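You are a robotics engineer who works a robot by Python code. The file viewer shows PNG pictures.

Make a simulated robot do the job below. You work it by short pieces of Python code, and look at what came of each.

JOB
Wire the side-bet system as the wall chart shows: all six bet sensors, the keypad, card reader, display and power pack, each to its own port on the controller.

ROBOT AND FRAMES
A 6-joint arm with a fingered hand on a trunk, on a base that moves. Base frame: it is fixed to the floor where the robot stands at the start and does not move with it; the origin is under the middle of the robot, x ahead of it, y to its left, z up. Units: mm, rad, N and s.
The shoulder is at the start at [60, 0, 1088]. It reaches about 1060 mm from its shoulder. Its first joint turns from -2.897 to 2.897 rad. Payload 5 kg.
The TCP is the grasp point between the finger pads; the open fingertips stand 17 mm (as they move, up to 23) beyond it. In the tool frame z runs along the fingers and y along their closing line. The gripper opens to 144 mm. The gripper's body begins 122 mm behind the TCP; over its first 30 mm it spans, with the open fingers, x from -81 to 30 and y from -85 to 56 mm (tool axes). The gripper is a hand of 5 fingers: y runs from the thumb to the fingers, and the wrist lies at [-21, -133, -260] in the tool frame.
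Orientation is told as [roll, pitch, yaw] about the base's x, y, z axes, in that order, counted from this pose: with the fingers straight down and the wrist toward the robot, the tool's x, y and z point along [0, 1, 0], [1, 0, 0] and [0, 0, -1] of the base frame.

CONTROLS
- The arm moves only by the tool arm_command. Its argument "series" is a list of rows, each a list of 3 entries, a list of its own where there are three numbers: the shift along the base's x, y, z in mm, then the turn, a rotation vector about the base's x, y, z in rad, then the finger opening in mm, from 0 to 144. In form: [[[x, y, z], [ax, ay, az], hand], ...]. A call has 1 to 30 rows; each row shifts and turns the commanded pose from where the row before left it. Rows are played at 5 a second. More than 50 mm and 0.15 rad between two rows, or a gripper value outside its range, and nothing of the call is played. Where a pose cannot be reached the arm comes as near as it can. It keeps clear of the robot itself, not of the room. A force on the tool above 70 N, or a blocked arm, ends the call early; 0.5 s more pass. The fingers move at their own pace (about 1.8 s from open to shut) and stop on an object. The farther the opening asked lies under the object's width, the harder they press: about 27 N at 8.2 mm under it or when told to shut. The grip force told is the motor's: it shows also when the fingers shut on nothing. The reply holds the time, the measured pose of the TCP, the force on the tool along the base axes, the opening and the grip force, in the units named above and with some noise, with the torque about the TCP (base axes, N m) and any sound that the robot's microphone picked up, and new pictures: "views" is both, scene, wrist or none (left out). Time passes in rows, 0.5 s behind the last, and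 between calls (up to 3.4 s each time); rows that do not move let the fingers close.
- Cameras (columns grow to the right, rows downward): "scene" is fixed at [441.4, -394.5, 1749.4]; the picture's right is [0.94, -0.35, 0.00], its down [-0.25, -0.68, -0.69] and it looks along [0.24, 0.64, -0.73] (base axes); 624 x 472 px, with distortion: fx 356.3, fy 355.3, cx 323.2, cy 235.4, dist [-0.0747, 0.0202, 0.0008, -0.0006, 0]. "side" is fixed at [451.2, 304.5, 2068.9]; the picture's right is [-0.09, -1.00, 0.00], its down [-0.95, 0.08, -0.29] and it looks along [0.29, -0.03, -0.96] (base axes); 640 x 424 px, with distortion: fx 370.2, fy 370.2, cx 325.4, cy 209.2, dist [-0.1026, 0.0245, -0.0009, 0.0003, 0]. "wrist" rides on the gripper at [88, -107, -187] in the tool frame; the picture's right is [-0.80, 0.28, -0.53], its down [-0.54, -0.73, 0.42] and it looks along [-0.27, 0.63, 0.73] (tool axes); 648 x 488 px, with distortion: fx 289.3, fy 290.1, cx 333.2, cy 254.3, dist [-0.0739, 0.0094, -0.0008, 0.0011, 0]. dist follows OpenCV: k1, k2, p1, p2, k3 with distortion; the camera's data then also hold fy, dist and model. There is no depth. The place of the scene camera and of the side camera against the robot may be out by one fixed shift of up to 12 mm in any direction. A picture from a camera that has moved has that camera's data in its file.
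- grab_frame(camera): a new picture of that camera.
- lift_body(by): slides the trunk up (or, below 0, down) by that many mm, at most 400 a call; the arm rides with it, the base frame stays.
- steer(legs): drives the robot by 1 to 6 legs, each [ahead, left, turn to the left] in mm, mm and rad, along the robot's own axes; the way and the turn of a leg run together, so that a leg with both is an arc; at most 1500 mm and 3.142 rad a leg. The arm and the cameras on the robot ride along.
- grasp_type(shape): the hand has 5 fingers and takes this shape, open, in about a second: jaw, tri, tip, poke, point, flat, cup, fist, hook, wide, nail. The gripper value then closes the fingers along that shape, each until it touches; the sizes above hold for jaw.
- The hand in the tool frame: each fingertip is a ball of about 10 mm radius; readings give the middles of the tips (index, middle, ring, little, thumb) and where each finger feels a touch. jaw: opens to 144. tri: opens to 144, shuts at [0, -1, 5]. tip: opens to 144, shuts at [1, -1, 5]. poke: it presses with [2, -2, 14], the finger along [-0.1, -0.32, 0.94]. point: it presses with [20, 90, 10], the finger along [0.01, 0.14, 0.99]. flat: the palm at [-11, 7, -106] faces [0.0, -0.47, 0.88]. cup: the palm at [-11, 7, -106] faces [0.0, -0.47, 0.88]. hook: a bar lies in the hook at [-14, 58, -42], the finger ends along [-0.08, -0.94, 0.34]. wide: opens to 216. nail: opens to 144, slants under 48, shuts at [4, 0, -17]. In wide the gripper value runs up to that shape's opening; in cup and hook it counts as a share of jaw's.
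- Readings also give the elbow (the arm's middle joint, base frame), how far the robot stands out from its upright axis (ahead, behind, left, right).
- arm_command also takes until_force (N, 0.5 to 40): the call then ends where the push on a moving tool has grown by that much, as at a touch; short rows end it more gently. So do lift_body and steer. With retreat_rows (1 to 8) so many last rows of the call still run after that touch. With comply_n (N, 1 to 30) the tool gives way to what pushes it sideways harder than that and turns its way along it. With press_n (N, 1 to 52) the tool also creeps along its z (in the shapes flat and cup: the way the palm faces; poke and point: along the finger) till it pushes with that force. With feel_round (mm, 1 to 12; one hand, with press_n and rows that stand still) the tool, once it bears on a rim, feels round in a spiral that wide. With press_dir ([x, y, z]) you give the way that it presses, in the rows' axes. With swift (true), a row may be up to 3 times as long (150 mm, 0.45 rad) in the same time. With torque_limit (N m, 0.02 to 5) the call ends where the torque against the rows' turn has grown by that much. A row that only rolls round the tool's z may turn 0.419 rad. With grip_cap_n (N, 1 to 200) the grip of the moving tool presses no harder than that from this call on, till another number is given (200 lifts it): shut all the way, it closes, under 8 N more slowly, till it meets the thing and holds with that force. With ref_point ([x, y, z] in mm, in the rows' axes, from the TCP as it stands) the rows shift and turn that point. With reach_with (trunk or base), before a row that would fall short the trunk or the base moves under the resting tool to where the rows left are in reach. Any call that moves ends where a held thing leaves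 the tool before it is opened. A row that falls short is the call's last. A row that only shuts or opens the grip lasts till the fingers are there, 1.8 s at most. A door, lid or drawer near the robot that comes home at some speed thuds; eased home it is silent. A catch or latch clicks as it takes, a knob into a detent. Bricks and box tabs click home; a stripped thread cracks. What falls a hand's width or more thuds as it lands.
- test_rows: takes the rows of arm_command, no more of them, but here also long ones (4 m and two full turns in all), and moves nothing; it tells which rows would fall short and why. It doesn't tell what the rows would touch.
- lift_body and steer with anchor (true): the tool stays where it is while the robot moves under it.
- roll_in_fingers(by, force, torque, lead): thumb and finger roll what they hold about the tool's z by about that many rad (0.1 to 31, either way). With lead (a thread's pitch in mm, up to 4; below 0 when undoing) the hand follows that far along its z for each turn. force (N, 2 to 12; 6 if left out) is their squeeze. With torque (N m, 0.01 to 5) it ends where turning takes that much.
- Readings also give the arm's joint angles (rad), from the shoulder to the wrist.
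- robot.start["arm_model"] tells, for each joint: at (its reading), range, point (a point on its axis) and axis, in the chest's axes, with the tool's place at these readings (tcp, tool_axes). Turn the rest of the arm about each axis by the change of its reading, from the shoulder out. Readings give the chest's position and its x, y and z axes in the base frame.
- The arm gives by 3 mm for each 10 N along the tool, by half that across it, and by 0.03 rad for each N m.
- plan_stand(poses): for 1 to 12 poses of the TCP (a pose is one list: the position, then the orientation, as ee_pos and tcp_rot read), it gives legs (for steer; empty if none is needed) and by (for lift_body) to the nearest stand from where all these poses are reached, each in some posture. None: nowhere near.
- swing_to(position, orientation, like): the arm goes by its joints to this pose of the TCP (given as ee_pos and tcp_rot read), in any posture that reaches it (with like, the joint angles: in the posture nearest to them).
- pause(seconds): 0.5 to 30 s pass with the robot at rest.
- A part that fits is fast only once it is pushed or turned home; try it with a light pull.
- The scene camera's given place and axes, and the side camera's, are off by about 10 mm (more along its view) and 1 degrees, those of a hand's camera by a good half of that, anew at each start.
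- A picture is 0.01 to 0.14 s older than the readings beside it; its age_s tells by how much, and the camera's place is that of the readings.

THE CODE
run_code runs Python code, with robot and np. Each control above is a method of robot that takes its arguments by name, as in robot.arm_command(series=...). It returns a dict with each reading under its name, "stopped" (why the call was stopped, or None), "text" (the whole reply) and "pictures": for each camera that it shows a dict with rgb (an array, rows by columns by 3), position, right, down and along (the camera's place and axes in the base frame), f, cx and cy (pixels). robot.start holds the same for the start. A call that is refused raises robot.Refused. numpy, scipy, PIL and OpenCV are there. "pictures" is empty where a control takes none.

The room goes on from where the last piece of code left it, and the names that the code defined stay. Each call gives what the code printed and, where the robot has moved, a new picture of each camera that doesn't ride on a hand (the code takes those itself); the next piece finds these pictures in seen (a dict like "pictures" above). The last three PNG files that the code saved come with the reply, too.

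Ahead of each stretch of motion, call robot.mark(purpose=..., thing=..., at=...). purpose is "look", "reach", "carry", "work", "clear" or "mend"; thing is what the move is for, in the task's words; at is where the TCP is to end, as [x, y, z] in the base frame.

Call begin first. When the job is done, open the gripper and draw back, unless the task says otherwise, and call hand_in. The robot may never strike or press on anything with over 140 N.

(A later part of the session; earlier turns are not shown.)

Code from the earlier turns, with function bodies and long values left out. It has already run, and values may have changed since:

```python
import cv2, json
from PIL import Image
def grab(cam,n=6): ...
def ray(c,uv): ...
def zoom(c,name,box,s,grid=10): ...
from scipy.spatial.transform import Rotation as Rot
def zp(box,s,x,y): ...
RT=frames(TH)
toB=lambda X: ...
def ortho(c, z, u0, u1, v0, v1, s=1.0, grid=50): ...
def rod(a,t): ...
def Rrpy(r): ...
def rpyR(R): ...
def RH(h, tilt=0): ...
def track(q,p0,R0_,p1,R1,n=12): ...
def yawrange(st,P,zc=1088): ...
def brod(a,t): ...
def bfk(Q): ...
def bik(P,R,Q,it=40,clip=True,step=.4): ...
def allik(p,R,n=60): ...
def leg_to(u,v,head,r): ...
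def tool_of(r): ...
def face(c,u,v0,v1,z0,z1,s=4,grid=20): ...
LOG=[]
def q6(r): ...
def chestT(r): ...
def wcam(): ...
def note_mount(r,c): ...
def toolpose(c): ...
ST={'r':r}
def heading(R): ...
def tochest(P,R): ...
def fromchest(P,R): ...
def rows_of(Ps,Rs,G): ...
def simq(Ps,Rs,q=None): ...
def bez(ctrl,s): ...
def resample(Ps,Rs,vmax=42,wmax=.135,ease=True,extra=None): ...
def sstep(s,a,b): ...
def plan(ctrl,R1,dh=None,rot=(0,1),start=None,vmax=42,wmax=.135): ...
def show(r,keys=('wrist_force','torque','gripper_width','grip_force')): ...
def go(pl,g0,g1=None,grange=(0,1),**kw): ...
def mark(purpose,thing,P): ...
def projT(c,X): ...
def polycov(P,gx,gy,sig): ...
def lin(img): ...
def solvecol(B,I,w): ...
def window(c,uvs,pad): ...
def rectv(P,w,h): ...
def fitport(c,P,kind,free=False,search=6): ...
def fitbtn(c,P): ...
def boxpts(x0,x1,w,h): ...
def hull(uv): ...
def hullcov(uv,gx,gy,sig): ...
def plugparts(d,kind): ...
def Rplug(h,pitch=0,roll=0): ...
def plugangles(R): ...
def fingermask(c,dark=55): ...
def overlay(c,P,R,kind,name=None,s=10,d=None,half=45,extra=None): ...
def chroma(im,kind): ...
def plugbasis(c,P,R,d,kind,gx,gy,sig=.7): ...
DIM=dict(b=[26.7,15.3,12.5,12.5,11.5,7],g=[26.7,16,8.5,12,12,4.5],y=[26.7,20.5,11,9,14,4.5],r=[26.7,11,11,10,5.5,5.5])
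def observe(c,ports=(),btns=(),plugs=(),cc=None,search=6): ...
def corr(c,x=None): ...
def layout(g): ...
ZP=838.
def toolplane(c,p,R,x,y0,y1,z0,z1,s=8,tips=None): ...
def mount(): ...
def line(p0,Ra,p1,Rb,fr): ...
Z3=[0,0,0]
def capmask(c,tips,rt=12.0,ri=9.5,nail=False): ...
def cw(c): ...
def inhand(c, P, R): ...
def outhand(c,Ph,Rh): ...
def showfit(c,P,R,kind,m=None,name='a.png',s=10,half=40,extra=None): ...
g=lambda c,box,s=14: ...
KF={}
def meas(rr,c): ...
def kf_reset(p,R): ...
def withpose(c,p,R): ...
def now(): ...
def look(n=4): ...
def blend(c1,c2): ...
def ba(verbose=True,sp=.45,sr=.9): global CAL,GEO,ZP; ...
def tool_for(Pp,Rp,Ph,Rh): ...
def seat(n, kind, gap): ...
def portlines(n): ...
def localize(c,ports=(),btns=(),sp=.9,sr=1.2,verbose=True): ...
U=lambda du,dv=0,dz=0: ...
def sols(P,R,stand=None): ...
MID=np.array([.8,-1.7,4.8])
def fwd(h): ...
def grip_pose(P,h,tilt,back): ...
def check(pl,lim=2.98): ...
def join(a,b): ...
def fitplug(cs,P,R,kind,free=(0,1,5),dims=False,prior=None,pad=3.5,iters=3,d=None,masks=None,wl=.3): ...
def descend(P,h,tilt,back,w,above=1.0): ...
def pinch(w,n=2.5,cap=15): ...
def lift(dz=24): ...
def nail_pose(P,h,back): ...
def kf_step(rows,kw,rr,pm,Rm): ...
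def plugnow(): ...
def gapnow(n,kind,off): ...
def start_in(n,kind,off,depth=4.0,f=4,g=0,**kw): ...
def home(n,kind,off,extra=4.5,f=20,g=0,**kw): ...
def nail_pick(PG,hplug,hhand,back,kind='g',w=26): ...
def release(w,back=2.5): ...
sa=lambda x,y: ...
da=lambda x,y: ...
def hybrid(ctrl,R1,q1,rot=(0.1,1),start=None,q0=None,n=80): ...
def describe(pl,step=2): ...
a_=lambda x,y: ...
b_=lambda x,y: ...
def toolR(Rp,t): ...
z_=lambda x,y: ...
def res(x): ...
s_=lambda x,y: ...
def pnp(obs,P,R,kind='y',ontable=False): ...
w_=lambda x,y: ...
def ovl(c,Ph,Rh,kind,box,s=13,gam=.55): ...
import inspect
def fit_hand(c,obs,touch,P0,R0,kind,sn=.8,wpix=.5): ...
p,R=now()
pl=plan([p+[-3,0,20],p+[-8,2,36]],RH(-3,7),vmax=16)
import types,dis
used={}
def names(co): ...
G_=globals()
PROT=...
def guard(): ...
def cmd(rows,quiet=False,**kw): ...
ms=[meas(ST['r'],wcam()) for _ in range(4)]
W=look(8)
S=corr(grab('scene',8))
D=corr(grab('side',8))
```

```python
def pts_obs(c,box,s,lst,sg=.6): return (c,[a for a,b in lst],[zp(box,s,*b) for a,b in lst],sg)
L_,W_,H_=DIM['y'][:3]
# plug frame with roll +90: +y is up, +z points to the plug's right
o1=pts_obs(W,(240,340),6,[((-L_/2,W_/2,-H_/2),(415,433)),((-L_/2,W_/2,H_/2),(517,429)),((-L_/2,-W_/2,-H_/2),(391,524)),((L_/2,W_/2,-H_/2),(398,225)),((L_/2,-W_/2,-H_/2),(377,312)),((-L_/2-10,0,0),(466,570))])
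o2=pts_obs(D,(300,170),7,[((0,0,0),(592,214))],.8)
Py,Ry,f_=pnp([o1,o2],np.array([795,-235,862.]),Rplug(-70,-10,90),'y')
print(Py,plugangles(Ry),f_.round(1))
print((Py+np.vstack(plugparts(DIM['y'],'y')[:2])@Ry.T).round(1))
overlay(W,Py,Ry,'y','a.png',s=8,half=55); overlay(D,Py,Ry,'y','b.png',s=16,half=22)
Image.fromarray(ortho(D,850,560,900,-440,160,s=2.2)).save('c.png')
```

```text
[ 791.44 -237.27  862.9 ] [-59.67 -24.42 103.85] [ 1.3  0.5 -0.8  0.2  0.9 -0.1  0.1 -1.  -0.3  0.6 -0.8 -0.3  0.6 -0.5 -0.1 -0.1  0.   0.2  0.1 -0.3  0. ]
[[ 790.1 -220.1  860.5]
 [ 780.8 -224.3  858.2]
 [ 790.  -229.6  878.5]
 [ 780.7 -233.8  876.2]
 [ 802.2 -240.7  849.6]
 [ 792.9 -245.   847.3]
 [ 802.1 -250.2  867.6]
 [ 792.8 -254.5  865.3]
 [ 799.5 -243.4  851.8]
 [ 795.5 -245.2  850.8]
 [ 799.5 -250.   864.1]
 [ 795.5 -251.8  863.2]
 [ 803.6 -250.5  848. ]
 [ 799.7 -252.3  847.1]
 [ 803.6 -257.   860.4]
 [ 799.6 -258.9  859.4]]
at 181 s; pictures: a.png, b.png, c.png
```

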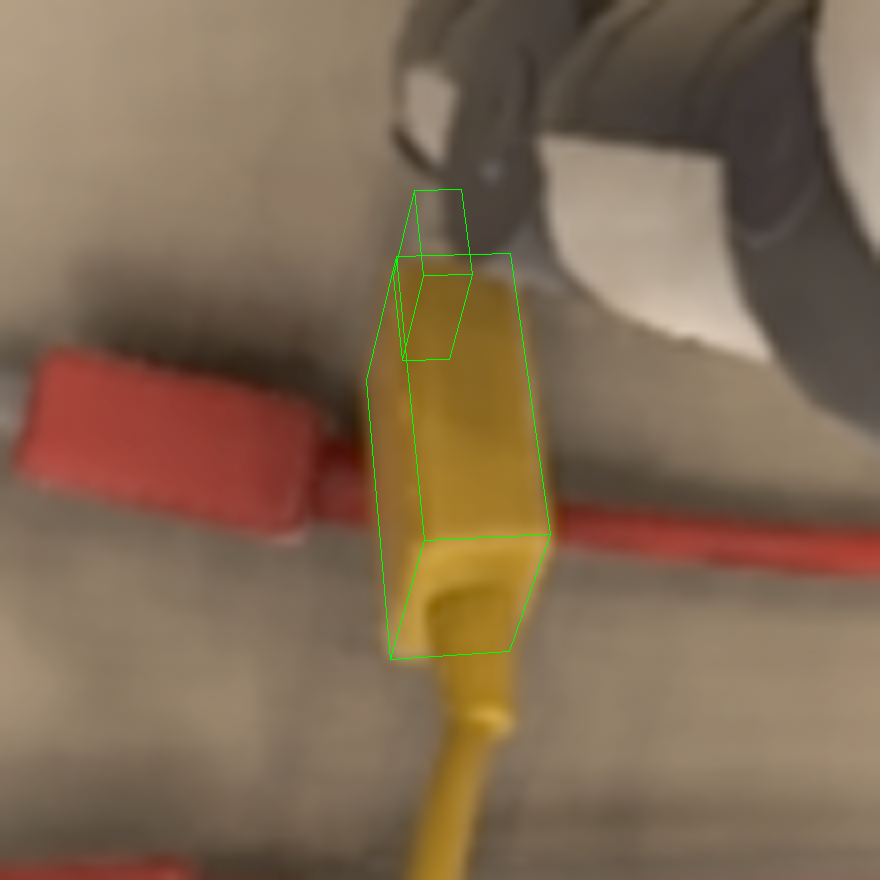

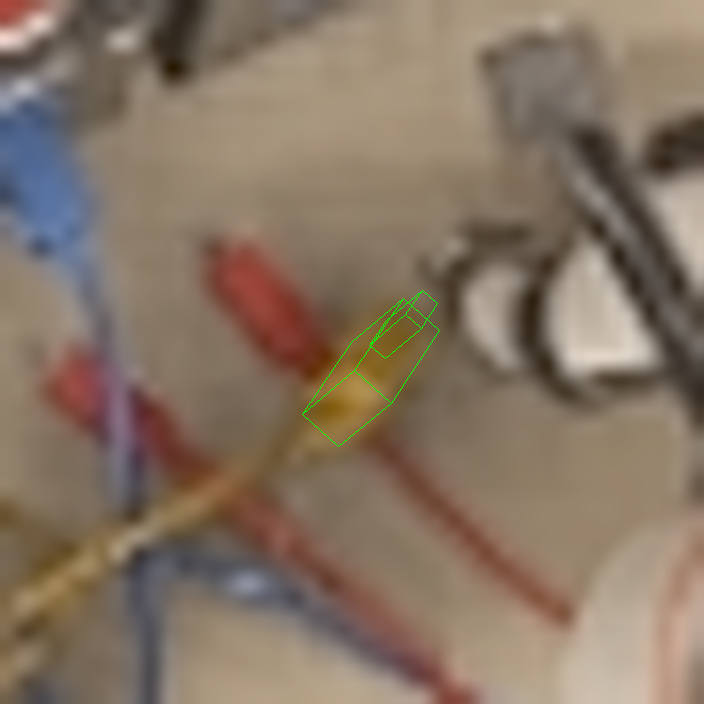

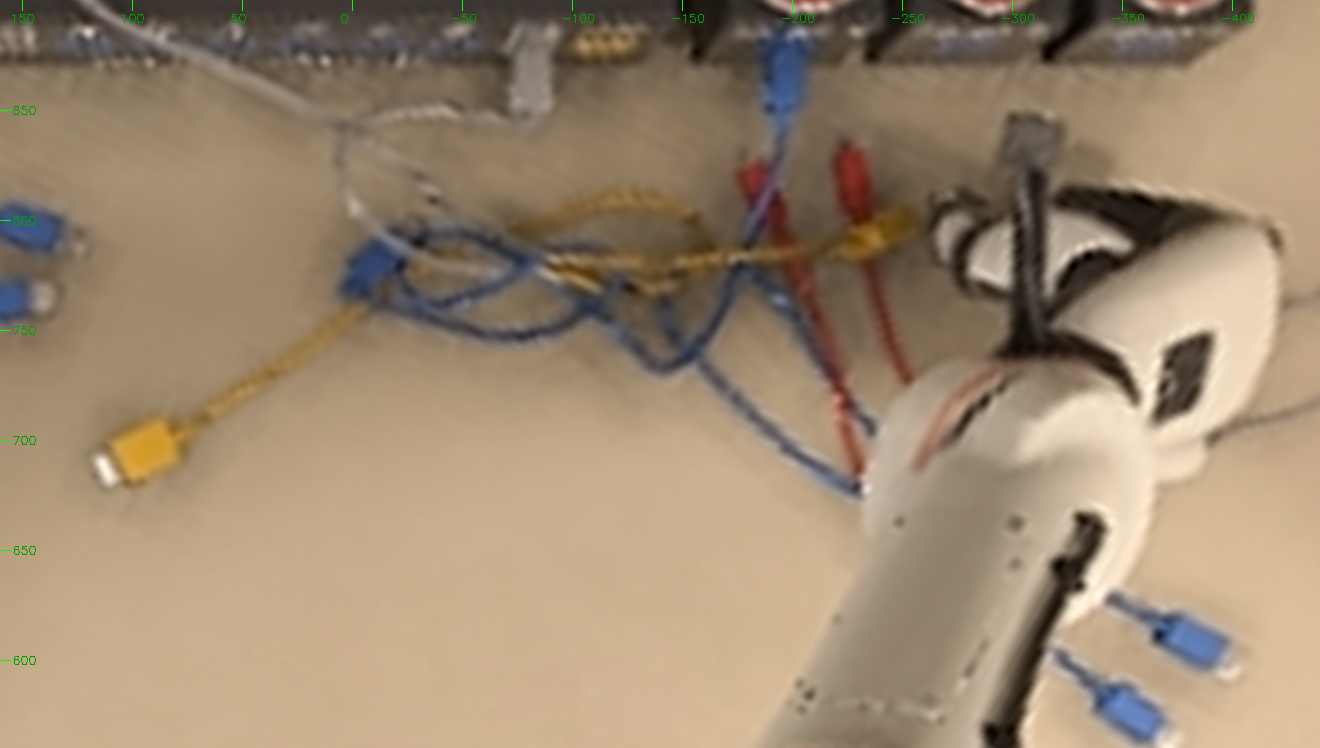

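```python
def rollR(R,axis,deg): return rod(np.array(axis,float)/np.linalg.norm(axis),np.radians(deg))@R
# tool: y along the plug's z, tilted 24 deg against the plug
xg=Ry[:,0]; yg=Ry[:,2]; Rg=np.stack([xg,yg,np.cross(xg,yg)],1)@rod(np.array([0,1.,0]),np.radians(24))
print(Rg.round(2),heading(Rg))
Pg=Py+[-1,1.5,3]; pg=Pg-Rg@MID
p,R=now()
pl=plan([p+[-6,-4,45],pg+[0,-10,50],pg+[0,0,26]],Rg,rot=(.15,1)); check(pl); describe(pl,1)
print(robot.test_rows(series=rows_of(pl[0],pl[1],[26]*len(pl[0])))['text'])
# set-down pose
for hh in(-100,-112):
    Rpl=Rplug(hh,0,146); Rd=Rpl@Ry.T@Rg; pd=np.array([668,-140,868.])
    pl2=plan([pg+[0,0,50],pd+[20,-20,60],pd],Rd,start=(pg,Rg)); print(hh,Rd.round(2)); print(sols(pd,Rd))
```

```text
[[ 0.42 -0.89  0.19]
 [-0.91 -0.4   0.11]
 [-0.02 -0.22 -0.98]] -65.25918464803391
rows 12 maxerr 0.0 max dq 0.22 qmax [ 0.74  0.75  1.93 -0.58  1.69  1.83] qmin [ 0.5   0.41  1.26 -0.9   0.08  1.48] end [ 0.51  0.75  1.26 -0.85  1.69  1.78]
0 [ 800. -298.  866.] h -1 lean 31 wrist [ 647. -210. 1100.] cam [ 779. -225. 1086.] [ 0.74  0.5   1.92 -0.79  0.08  1.7 ]
1 [ 798. -297.  882.] h -1 lean 31 wrist [ 644. -209. 1115.] cam [ 776. -223. 1102.] [ 0.74  0.46  1.92 -0.58  0.11  1.48]
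2 [ 795. -289.  896.] h -5 lean 29 wrist [ 658. -191. 1136.] cam [ 787. -216. 1117.] [ 0.7   0.42  1.93 -0.79  0.24  1.7 ]
3 [ 794. -283.  902.] h -12 lean 26 wrist [ 681. -174. 1149.] cam [ 806. -212. 1123.] [ 0.64  0.41  1.9  -0.88  0.43  1.8 ]
4 [ 793. -277.  905.] h -19 lean 23 wrist [ 705. -161. 1160.] cam [ 824. -213. 1127.] [ 0.59  0.42  1.85 -0.9   0.61  1.83]
5 [ 792. -272.  907.] h -25 lean 21 wrist [ 730. -154. 1168.] cam [ 840. -218. 1128.] [ 0.56  0.45  1.78 -0.9   0.78  1.83]
6 [ 791. -267.  909.] h -32 lean 19 wrist [ 755. -151. 1175.] cam [ 855. -226. 1129.] [ 0.53  0.49  1.7  -0.9   0.96  1.82]
7 [ 790. -261.  909.] h -39 lean 16 wrist [ 778. -152. 1181.] cam [ 867. -236. 1127.] [ 0.51  0.53  1.62 -0.89  1.12  1.81]
8 [ 789. -256.  909.] h -45 lean 15 wrist [ 800. -158. 1185.] cam [ 876. -249. 1125.] [ 0.5   0.58  1.53 -0.88  1.28  1.8 ]
9 [ 789. -251.  908.] h -52 lean 13 wrist [ 819. -167. 1187.] cam [ 883. -263. 1121.] [ 0.5   0.64  1.43 -0.88  1.43  1.78]
10 [ 788. -245.  906.] h -58 lean 13 wrist [ 835. -178. 1187.] cam [ 885. -278. 1115.] [ 0.5   0.69  1.34 -0.87  1.57  1.77]
11 [ 788. -240.  902.] h -63 lean 13 wrist [ 844. -188. 1185.] cam [ 885. -289. 1108.] [ 0.51  0.73  1.28 -0.86  1.67  1.77]
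12 [ 788. -236.  896.] h -65 lean 13 wrist [ 847. -191. 1179.] cam [ 884. -292. 1100.] [ 0.51  0.75  1.26 -0.85  1.69  1.78]
every row is in reach
fingertips at the last pose, as now bent (base frame): [[802.0, 44.0, 885.0], [805.0, 63.0, 963.0], [791.0, 80.0, 977.0], [779.0, 91.0, 986.0], [841.0, 83.0, 899.0]]
-100 [[-0.49 -0.55  0.68]
 [-0.84  0.1  -0.53]
 [ 0.23 -0.83 -0.51]]
[array([ 0.4 ,  0.11,  2.47, -1.02,  0.38, -2.3 ])]
-112 [[-0.65 -0.52  0.55]
 [-0.72  0.21 -0.66]
 [ 0.23 -0.83 -0.51]]
[array([ 0.32,  0.17,  2.4 , -1.01,  0.53, -2.13])]
at 181 s; pictures: scene, side
```

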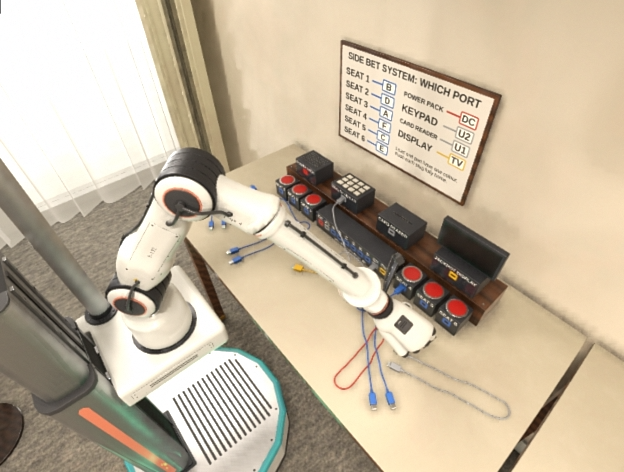

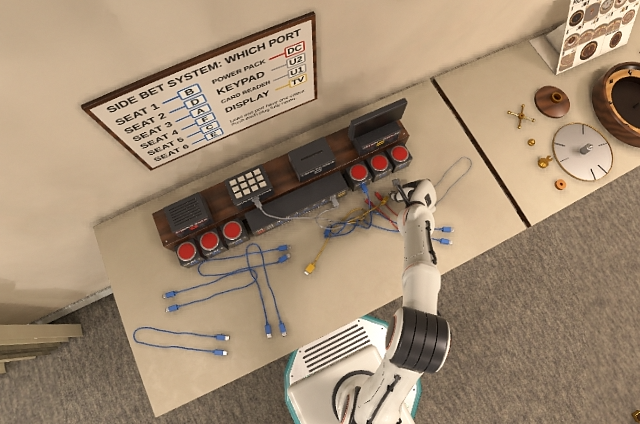

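```python
def relR(Rp,t): return np.stack([Rp[:,0],Rp[:,2],np.cross(Rp[:,0],Rp[:,2])],1)@rod(np.array([0,1.,0]),np.radians(t))
for t in (0,12,24,40):
    Rg_=relR(Ry,t); print('tilt',t,'pick',[s_.round(2) for s_ in sols(pg,Rg_)])
    for hh in(-45,-60,-75,-90):
        print('   h',hh,[[s_[[3,4,5]].round(2).tolist() for s_ in sols(np.array([668,-140,868.]),relR(Rplug(hh,-5,ro),t))] for ro in (130,145)])
zoom(D,'d.png',(315,185,400,250),12)
```

```text
tilt 0 pick [array([ 0.59,  1.16,  0.63, -1.12,  2.42,  1.  ])]
   h -45 [[[-0.21, 1.04, 1.29]], [[0.11, 1.06, 0.93]]]
   h -60 [[[-0.17, 1.0, 1.55]], [[0.22, 0.93, 1.16]]]
   h -75 [[[-0.13, 0.96, 1.82]], [[0.32, 0.79, 1.41]]]
   h -90 [[[-0.1, 0.91, 2.11]], [[0.39, 0.65, 1.71]]]
tilt 12 pick [array([ 0.55,  0.93,  1.02, -0.88,  1.94,  1.47])]
   h -45 [[[-0.14, 0.77, 1.53]], [[0.28, 0.8, 1.04]]]
   h -60 [[[-0.18, 0.75, 1.86]], [[0.35, 0.66, 1.33]]]
   h -75 [[[-0.22, 0.75, 2.21]], [[0.37, 0.53, 1.7]]]
   h -90 [[[-0.27, 0.76, 2.55]], [[0.25, 0.41, 2.2]]]
tilt 24 pick [array([ 0.51,  0.78,  1.28, -0.83,  1.64,  1.82])]
   h -45 [[[-0.18, 0.5, 1.86]], [[0.51, 0.54, 1.13]]]
   h -60 [[[-0.36, 0.54, 2.34]], [[0.47, 0.39, 1.56]]]
   h -75 [[[-0.49, 0.61, 2.75]], [[0.15, 0.28, 2.27]]]
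   h -90 [[], []]
tilt 40 pick [array([ 0.44,  0.65,  1.53, -0.9 ,  1.35,  2.28])]
   h -45 [[], [[1.18, 0.17, 0.9]]]
   h -60 [[[-1.07, 0.44, -2.9]], [[-1.09, 0.07, -2.69]]]
   h -75 [[[-1.03, 0.64, -2.72]], [[-1.29, 0.29, -2.24]]]
   h -90 [[[-0.96, 0.82, -2.59]], [[-1.19, 0.5, -2.11]]]
at 181 s; pictures: d.png
```

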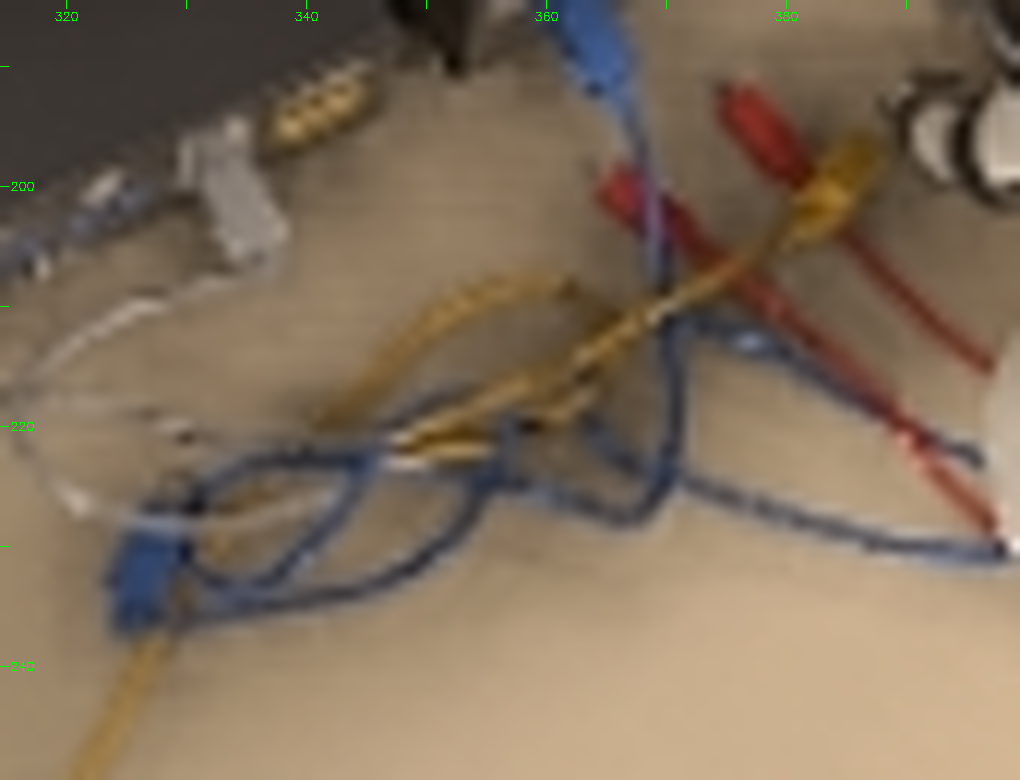

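```python
for P_ in ([672,-150,834.],[700,-130,834.]):
  for t in(-20,-10,0,10):
    print(P_,t,{hh:[s_[5].round(2) for s_ in sols(np.array(P_),RH(hh,t))] for hh in range(-100,-181,-10)})
```

```text
[672, -150, 834.0] -20 {-100: [np.float64(1.9)], -110: [np.float64(2.02)], -120: [np.float64(2.14)], -130: [np.float64(2.27)], -140: [np.float64(2.4)], -150: [np.float64(2.53)], -160: [np.float64(2.65)], -170: [np.float64(2.77)], -180: [np.float64(2.88)]}
[672, -150, 834.0] -10 {-100: [np.float64(2.12)], -110: [np.float64(2.22)], -120: [np.float64(2.33)], -130: [np.float64(2.45)], -140: [np.float64(2.58)], -150: [np.float64(2.7)], -160: [np.float64(2.83)], -170: [np.float64(2.96)], -180: []}
[672, -150, 834.0] 0 {-100: [np.float64(2.34)], -110: [np.float64(2.42)], -120: [np.float64(2.51)], -130: [np.float64(2.62)], -140: [np.float64(2.73)], -150: [np.float64(2.85)], -160: [np.float64(2.98)], -170: [], -180: []}
[672, -150, 834.0] 10 {-100: [np.float64(2.54)], -110: [np.float64(2.6)], -120: [np.float64(2.68)], -130: [np.float64(2.76)], -140: [np.float64(2.86)], -150: [np.float64(2.97)], -160: [], -170: [], -180: [np.float64(-2.94)]}
[700, -130, 834.0] -20 {-100: [np.float64(1.92)], -110: [np.float64(2.05)], -120: [np.float64(2.18)], -130: [np.float64(2.31)], -140: [np.float64(2.45)], -150: [np.float64(2.58)], -160: [np.float64(2.7)], -170: [np.float64(2.82)], -180: [np.float64(2.93)]}
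[700, -130, 834.0] -10 {-100: [np.float64(2.14)], -110: [np.float64(2.24)], -120: [np.float64(2.36)], -130: [np.float64(2.49)], -140: [np.float64(2.62)], -150: [np.float64(2.75)], -160: [np.float64(2.88)], -170: [], -180: []}
[700, -130, 834.0] 0 {-100: [np.float64(2.34)], -110: [np.float64(2.43)], -120: [np.float64(2.53)], -130: [np.float64(2.64)], -140: [np.float64(2.77)], -150: [np.float64(2.89)], -160: [], -170: [], -180: [np.float64(-3.0)]}
[700, -130, 834.0] 10 {-100: [np.float64(2.54)], -110: [np.float64(2.61)], -120: [np.float64(2.69)], -130: [np.float64(2.78)], -140: [np.float64(2.89)], -150: [], -160: [], -170: [], -180: [np.float64(-2.89)]}
at 181 s; pictures: none, as the robot has not moved
```

```python
Rg=relR(Ry,13); Pg=Py+[-1.5,2.5,3]; pg=Pg-Rg@MID
p,R=now()
pl=plan([p+[-6,-4,45],pg+[0,-10,45],pg+[-4,0,24]],Rg,rot=(.12,1)); check(pl); describe(pl,4)
mark('mend','yellow plug standing on edge',pg)
r=go(pl,35,24)
W=look(8); zoom(W,'w.png',(240,240,420,420),5.5)
D=corr(grab('side',8))
overlay(W,Py,Ry,'y','a.png',s=10,half=45)
```

```text
rows 12 maxerr 0.0 max dq 0.22 qmax [ 0.74  0.88  1.93 -0.59  1.96  1.72] qmin [ 0.52  0.43  1.05 -0.9   0.08  1.47] end [ 0.55  0.88  1.05 -0.9   1.96  1.47]
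0 [ 800. -298.  866.] h -1 lean 31 wrist [ 647. -210. 1100.] cam [ 779. -225. 1086.] [ 0.74  0.5   1.92 -0.79  0.08  1.7 ]
4 [ 792. -278.  903.] h -19 lean 21 wrist [ 719. -168. 1164.] cam [ 835. -219. 1124.] [ 0.59  0.45  1.79 -0.86  0.69  1.71]
8 [ 788. -257.  906.] h -44 lean 12 wrist [ 822. -184. 1188.] cam [ 895. -267. 1113.] [ 0.52  0.67  1.38 -0.87  1.45  1.59]
12 [ 784. -236.  894.] h -63 lean 17 wrist [ 864. -236. 1176.] cam [ 898. -321. 1078.] [ 0.55  0.88  1.05 -0.9   1.96  1.47]
t 184.3 stop None | tcp [ 783.75 -235.69  894.95] h -62.91 z-axis [ 6.19 15.89] | [-0.1, -0.2, 1.5] [0.01, 0.0, -0.05] 23.5 0.1 q [ 0.55  0.87  1.05 -0.9   1.96  1.48]
    ["joints allow a turn about the tool's z of: [0.524, -1.571]"]
at 184 s; pictures: scene, side, w.png, a.png
```

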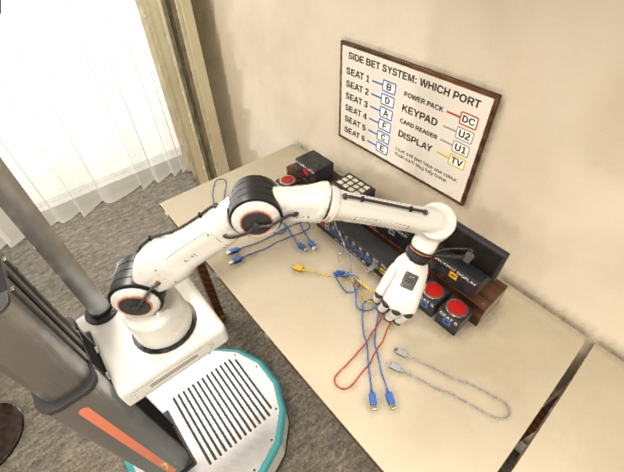

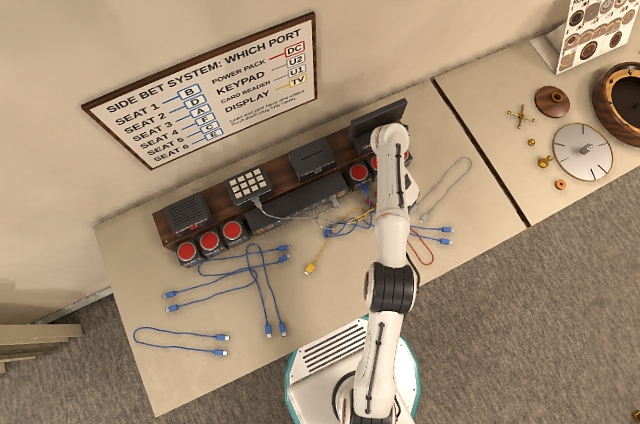

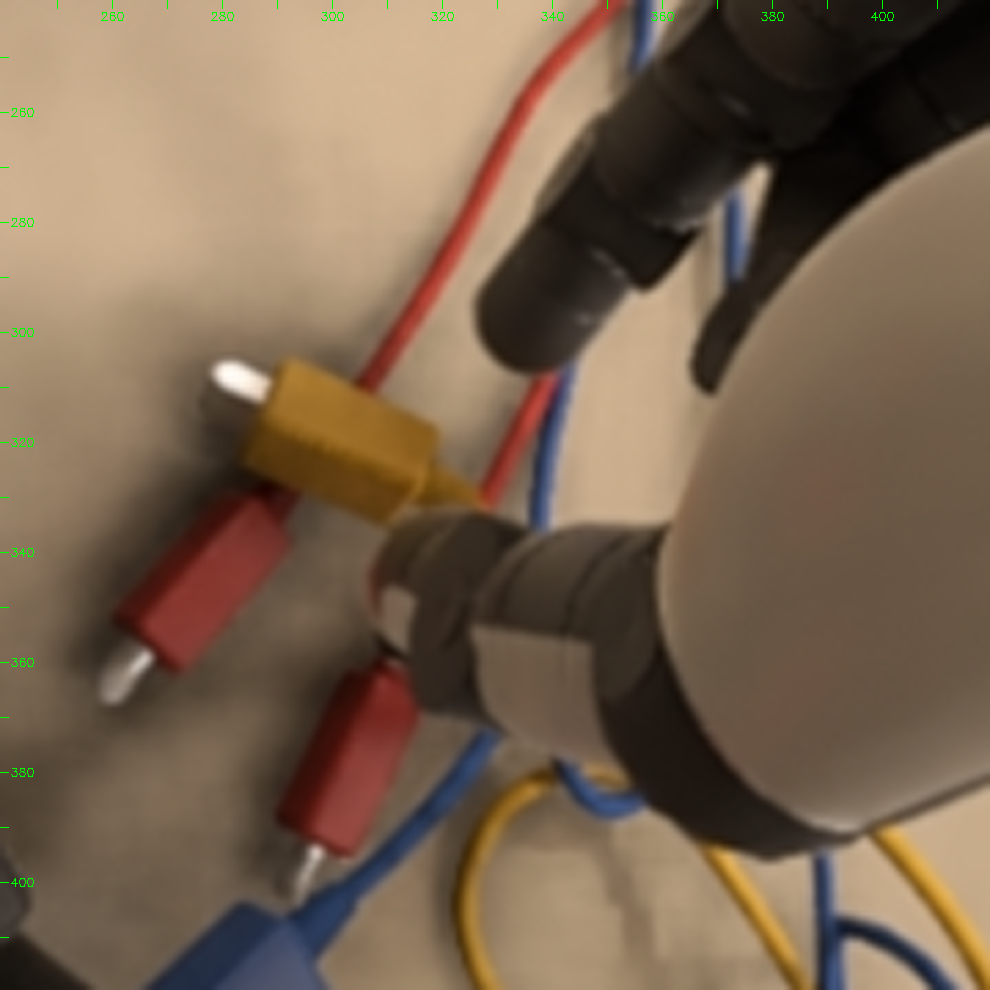

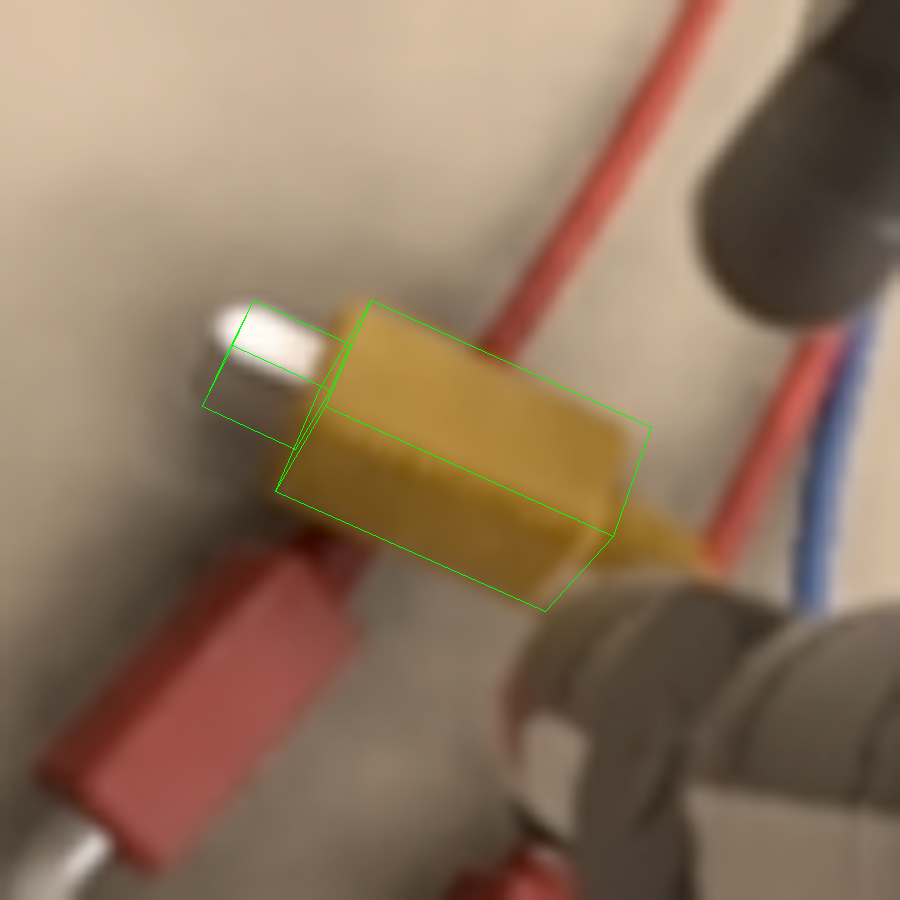

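```python
Pg=Py+[0,0,3.2]; pg=Pg-Rg@MID; p,R=now()
Ps,Rs,_=line(p,R,pg,Rg,[.3,.65,.9,1])
r=cmd(rows_of(Ps,Rs,[24]*5),until_force=3)
r=cmd([[Z3,Z3,0],[Z3,Z3,0]],grip_cap_n=14)
W=look(4); zoom(W,'w.png',(270,260,390,380),7)
```

```text
t 185.8 stop None | tcp [ 789.31 -238.74  870.51] h -62.87 z-axis [ 6.18 15.92] | [-0.7, 0.0, -0.1] [0.0, 0.05, 0.02] 23.5 0.1 q [ 0.55  0.92  1.03 -0.88  1.92  1.5 ]
    ["joints allow a turn about the tool's z of: [0.524, -1.571]"]
t 187.5 stop None | tcp [ 789.47 -238.79  870.58] h -62.92 z-axis [ 6.22 15.86] | [-1.0, 0.1, 0.1] [0.01, 0.01, 0.01] 6.2 13.8 q [ 0.55  0.92  1.03 -0.88  1.92  1.5 ]
    ['mean force: [0.06, -0.18, -0.23]', 'touch: [[1.2, 7.0, 5.0], -, -, -, [1.0, -5.5, 5.0]]', "joints allow a turn about the tool's z of: [0.524, -1.571]"]
at 187 s; pictures: scene, side, w.png
```

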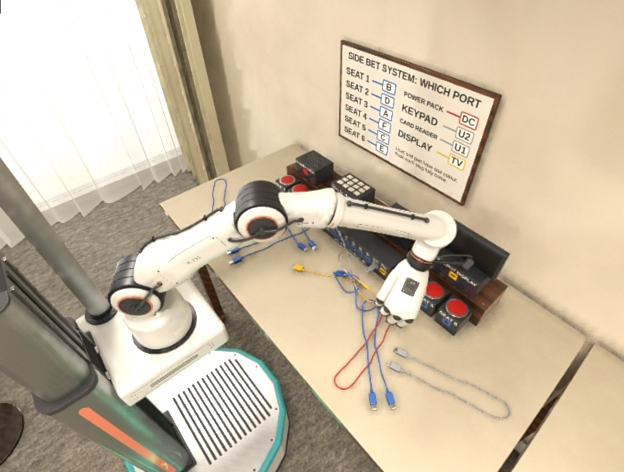

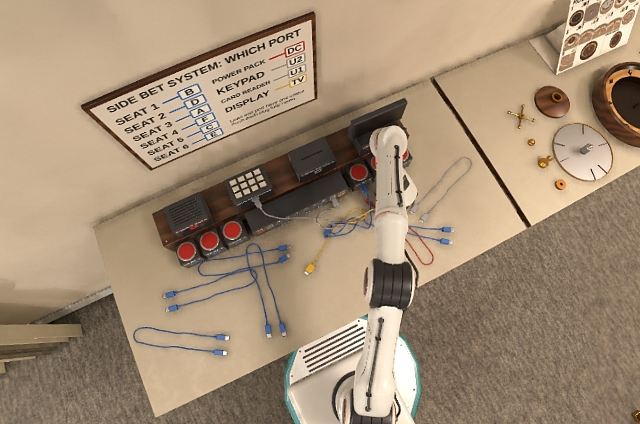

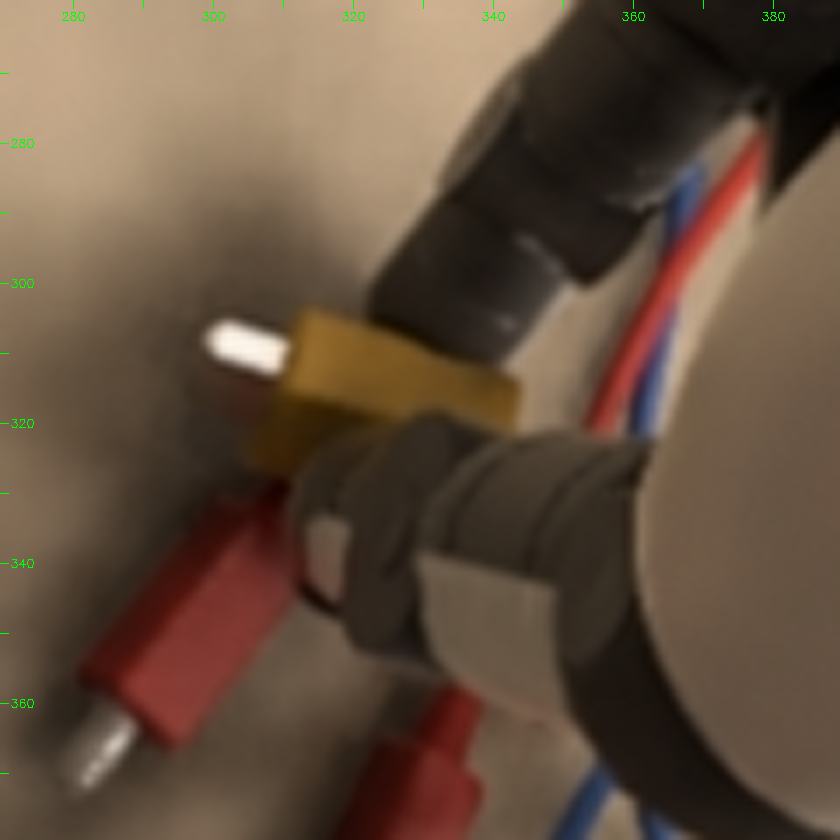

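```python
Rd=relR(Rplug(-110,-3,141),13); pd=np.array([672,-140,866.]); p,R=now()
pl=plan([p+[-5,0,45],[700,-205,915],pd+[0,-5,28],pd+[0,0,3]],Rd,rot=(.08,.92)); check(pl); describe(pl,2)
print(robot.test_rows(series=rows_of(pl[0],pl[1],[0]*len(pl[0])))['text'])
```

```text
rows 12 maxerr 73.5 max dq 0.26 qmax [ 0.66  0.92  2.38 -0.21  1.93  3.  ] qmin [ 0.49  0.1   1.03 -0.88  0.48  1.49] end [ 0.49  0.11  2.38 -0.36  0.48  3.  ]
0 [ 789. -239.  871.] h -63 lean 17 wrist [ 870. -239. 1152.] cam [ 904. -324. 1055.] [ 0.55  0.92  1.03 -0.88  1.92  1.5 ]
2 [ 767. -229.  898.] h -67 lean 19 wrist [ 831. -235. 1184.] cam [ 863. -323. 1088.] [ 0.58  0.77  1.22 -0.78  1.83  1.6 ]
4 [ 740. -213.  905.] h -78 lean 25 wrist [ 758. -223. 1197.] cam [ 784. -319. 1107.] [ 0.63  0.57  1.52 -0.55  1.54  1.87]
6 [ 718. -197.  904.] h -90 lean 32 wrist [ 693. -193. 1196.] cam [ 711. -297. 1114.] [ 0.66  0.39  1.79 -0.36  1.25  2.14]
8 [ 699. -179.  900.] h -102 lean 40 wrist [ 641. -144. 1185.] cam [ 645. -256. 1113.] [ 0.64  0.24  2.04 -0.23  0.95  2.44]
10 [ 682. -159.  890.] h -115 lean 48 wrist [ 604.  -80. 1161.] cam [ 591. -198. 1100.] [ 0.57  0.12  2.27 -0.24  0.65  2.89]
12 [ 672. -140.  869.] h -120 lean 51 wrist [ 591.  -41. 1133.] cam [ 570. -160. 1077.] [ 0.49  0.11  2.38 -0.36  0.48  3.  ]
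would fall short: row 11 (row 11: joint 6 at its end (1 is at the shoulder); short by 8.0 mm and 0.052 rad; another posture of the arm reaches the last pose; with reach_with the robot looks for a place from which the rows are in reach)
fingertips at the last pose, as now bent (base frame): [[673.0, 108.0, 854.0], [622.0, 136.0, 919.0], [621.0, 160.0, 928.0], [618.0, 177.0, 932.0], [689.0, 109.0, 877.0]]
at 187 s; pictures: scene, side
```

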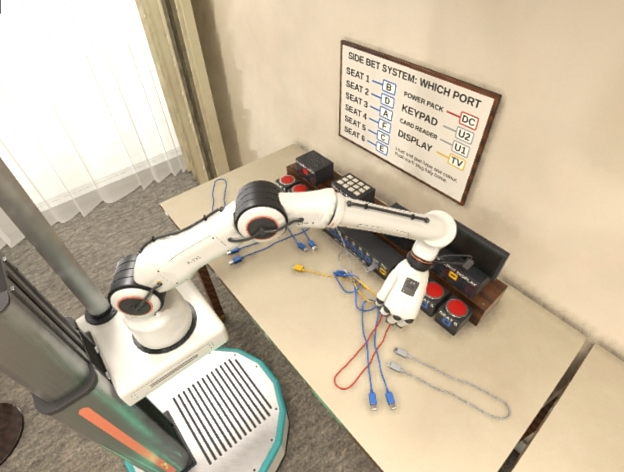

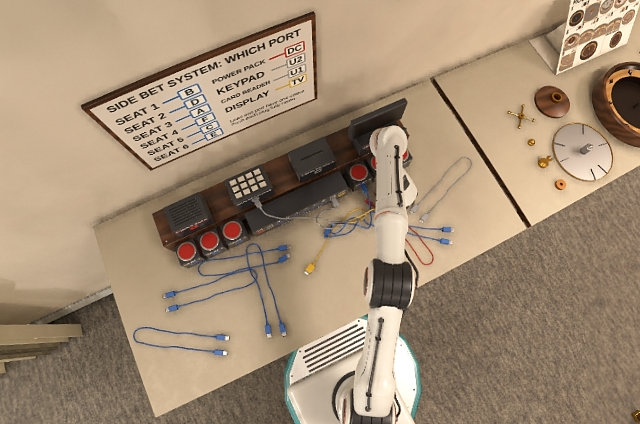

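```python
Rd=relR(Rplug(-102,-8,141),13); pd=np.array([674,-143,866.]); p,R=now()
pl=plan([p+[-5,0,45],[700,-205,915],pd+[0,-5,28],pd+[0,0,3]],Rd,rot=(.08,.95)); ok=check(pl)
tx=robot.test_rows(series=rows_of(pl[0],pl[1],[0]*len(pl[0])))['text']; print(tx)
if ok and 'every row' in tx:
    mark('mend','yellow plug, to lie flat',pd)
    r=go(pl,0)
    W=look(4); Image.fromarray(cv2.resize(W['rgb'],None,fx=2,fy=2,interpolation=cv2.INTER_CUBIC)).save('w.png')
```

```text
rows 11 maxerr 0.0 max dq 0.18 qmax [ 0.68  0.92  2.35 -0.02  1.93  2.69] qmin [ 0.55  0.11  1.03 -0.88  0.52  1.49] end [ 0.61  0.12  2.35 -0.02  0.52  2.69]
every row is in reach
fingertips at the last pose, as now bent (base frame): [[676.0, 106.0, 854.0], [623.0, 121.0, 922.0], [618.0, 144.0, 932.0], [613.0, 161.0, 938.0], [692.0, 108.0, 876.0]]
t 190.8 stop None | tcp [ 674.04 -143.18  868.82] h -112.04 z-axis [ 40.82 -16.72] | [-0.3, -0.7, -0.2] [0.01, 0.04, 0.0] 6.2 13.7 q [ 0.61  0.12  2.35 -0.02  0.51  2.7 ]
    ['touch: [[1.0, 7.3, 5.0], -, -, -, [1.0, -5.6, 4.9]]', "joints allow a turn about the tool's z of: [2.793, -0.175]"]
at 191 s; pictures: scene, side, w.png
```

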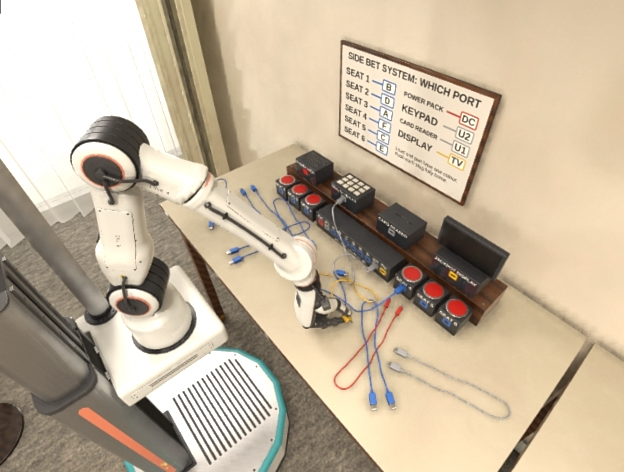

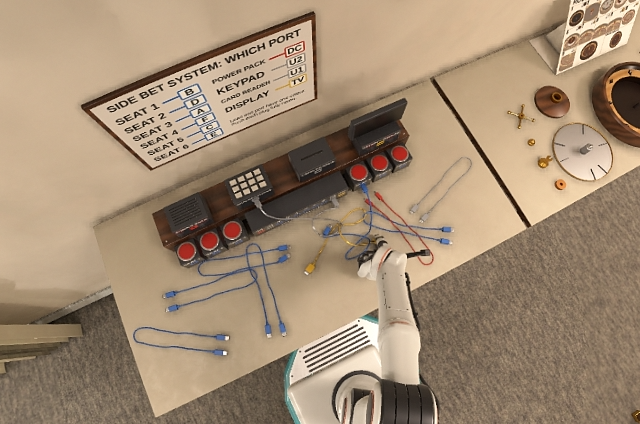

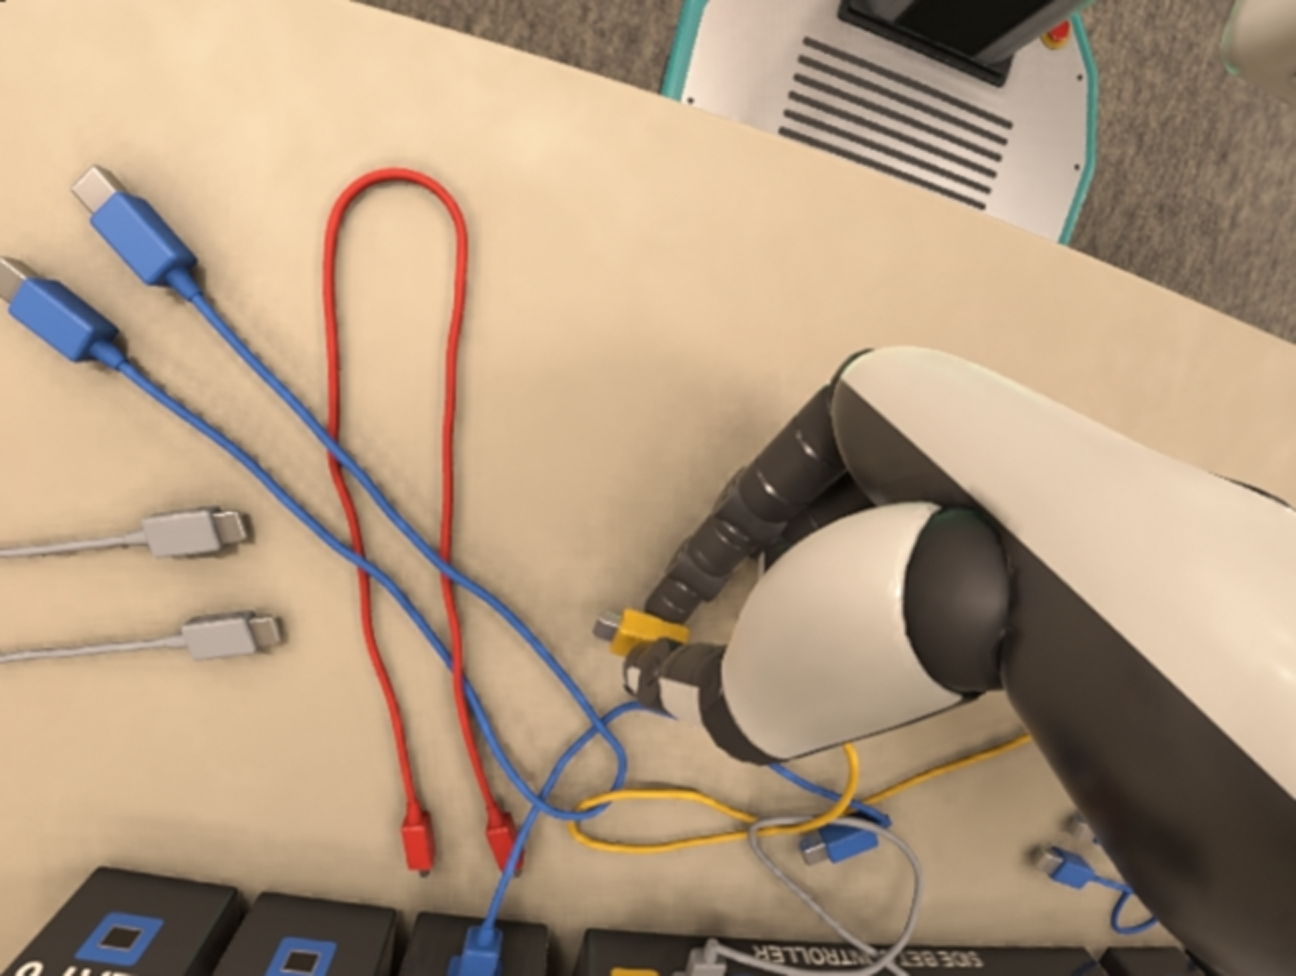

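```python
p,R=now(); yv=R[:,1]; side=np.r_[-R[:2,2],0]; side/=np.linalg.norm(side)
r=cmd([[toB(-yv*3.5).tolist(),Z3,13],[toB(-yv*3+side*2).tolist(),Z3,20],[toB(side*9).tolist(),Z3,20],[toB(side*10+[0,0,2]).tolist(),Z3,20]])
W=look(4); Image.fromarray(cv2.resize(W['rgb'],None,fx=2,fy=2,interpolation=cv2.INTER_CUBIC)).save('w.png')
```

```text
t 192.1 stop None | tcp [ 658.45 -136.68  875.96] h -112.01 z-axis [ 40.85 -16.72] | [-0.7, -0.5, 0.2] [-0.06, -0.02, 0.0] 20.9 0.1 q [ 0.61  0.07  2.4  -0.02  0.52  2.68]
    ["joints allow a turn about the tool's z of: [2.443, -0.175]"]
at 192 s; pictures: scene, side, w.png
```

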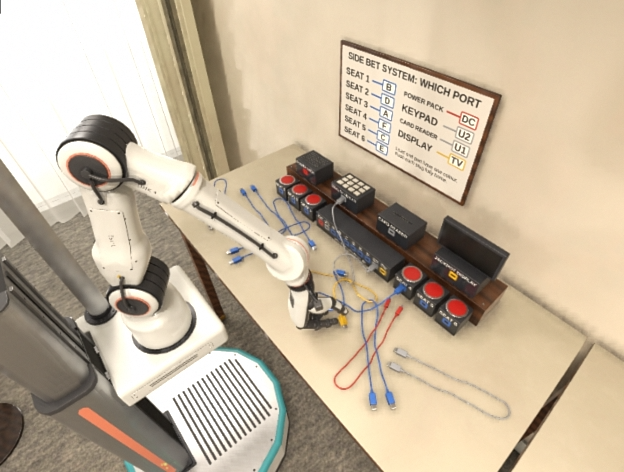

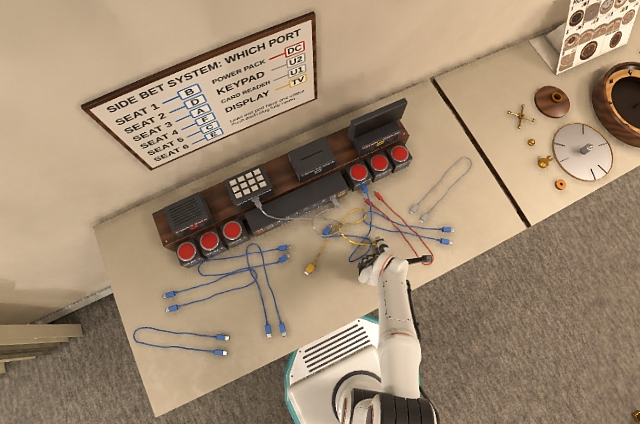

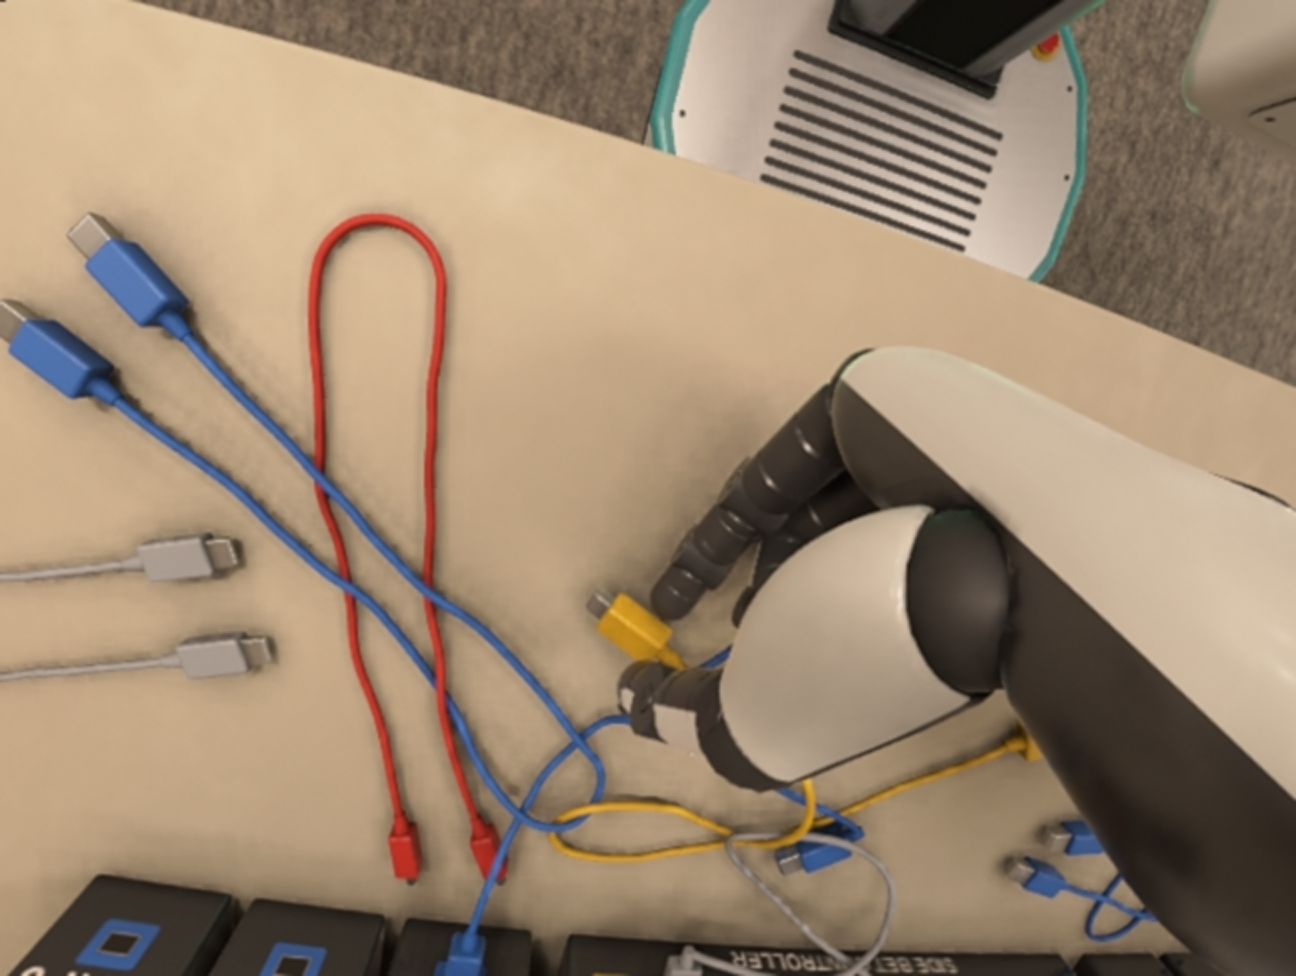

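```python
W=look(8); S=corr(grab('scene',8)); W_prev=W
def onz(c,uv,z):
    d=RT@ray(c,uv); o=RT@c['position']; return o+d*(z-o[2])/d[2]
Pa=onz(W,(317.5,314),ZP+5.25); Pb=onz(W,(297,300.5),ZP+5.25); hy=np.degrees(np.arctan2(*(Pb-Pa)[[1,0]])); print(Pa,hy)
m=capmask(W,ST['r']['fingertips'],11,8)
Py,Ry,_,q_=fitplug(W,Pa,Rplug(hy),'y',masks=[m]); print(Py,plugangles(Ry),q_)
Py2,Ry2,_,q_=fitplug(W,Py,Ry,'y',free=(0,1,3,4,5),masks=[m],iters=2); print(Py2,plugangles(Ry2),q_)
showfit(W,Py,Ry,'y',m,name='a.png',s=12,half=36); overlay(S,Py,Ry,'y','b.png',s=16,half=24)
```

```text
[ 670.3  -143.7   849.21] -114.27013112395822
[ 668.79 -145.82  849.21] [-117.5   -0.     0. ] 1.2999151925293002
[ 669.25 -144.7   849.21] [-112.13  -20.17   -1.05] 1.0688599315039735
at 192 s; pictures: a.png, b.png
```

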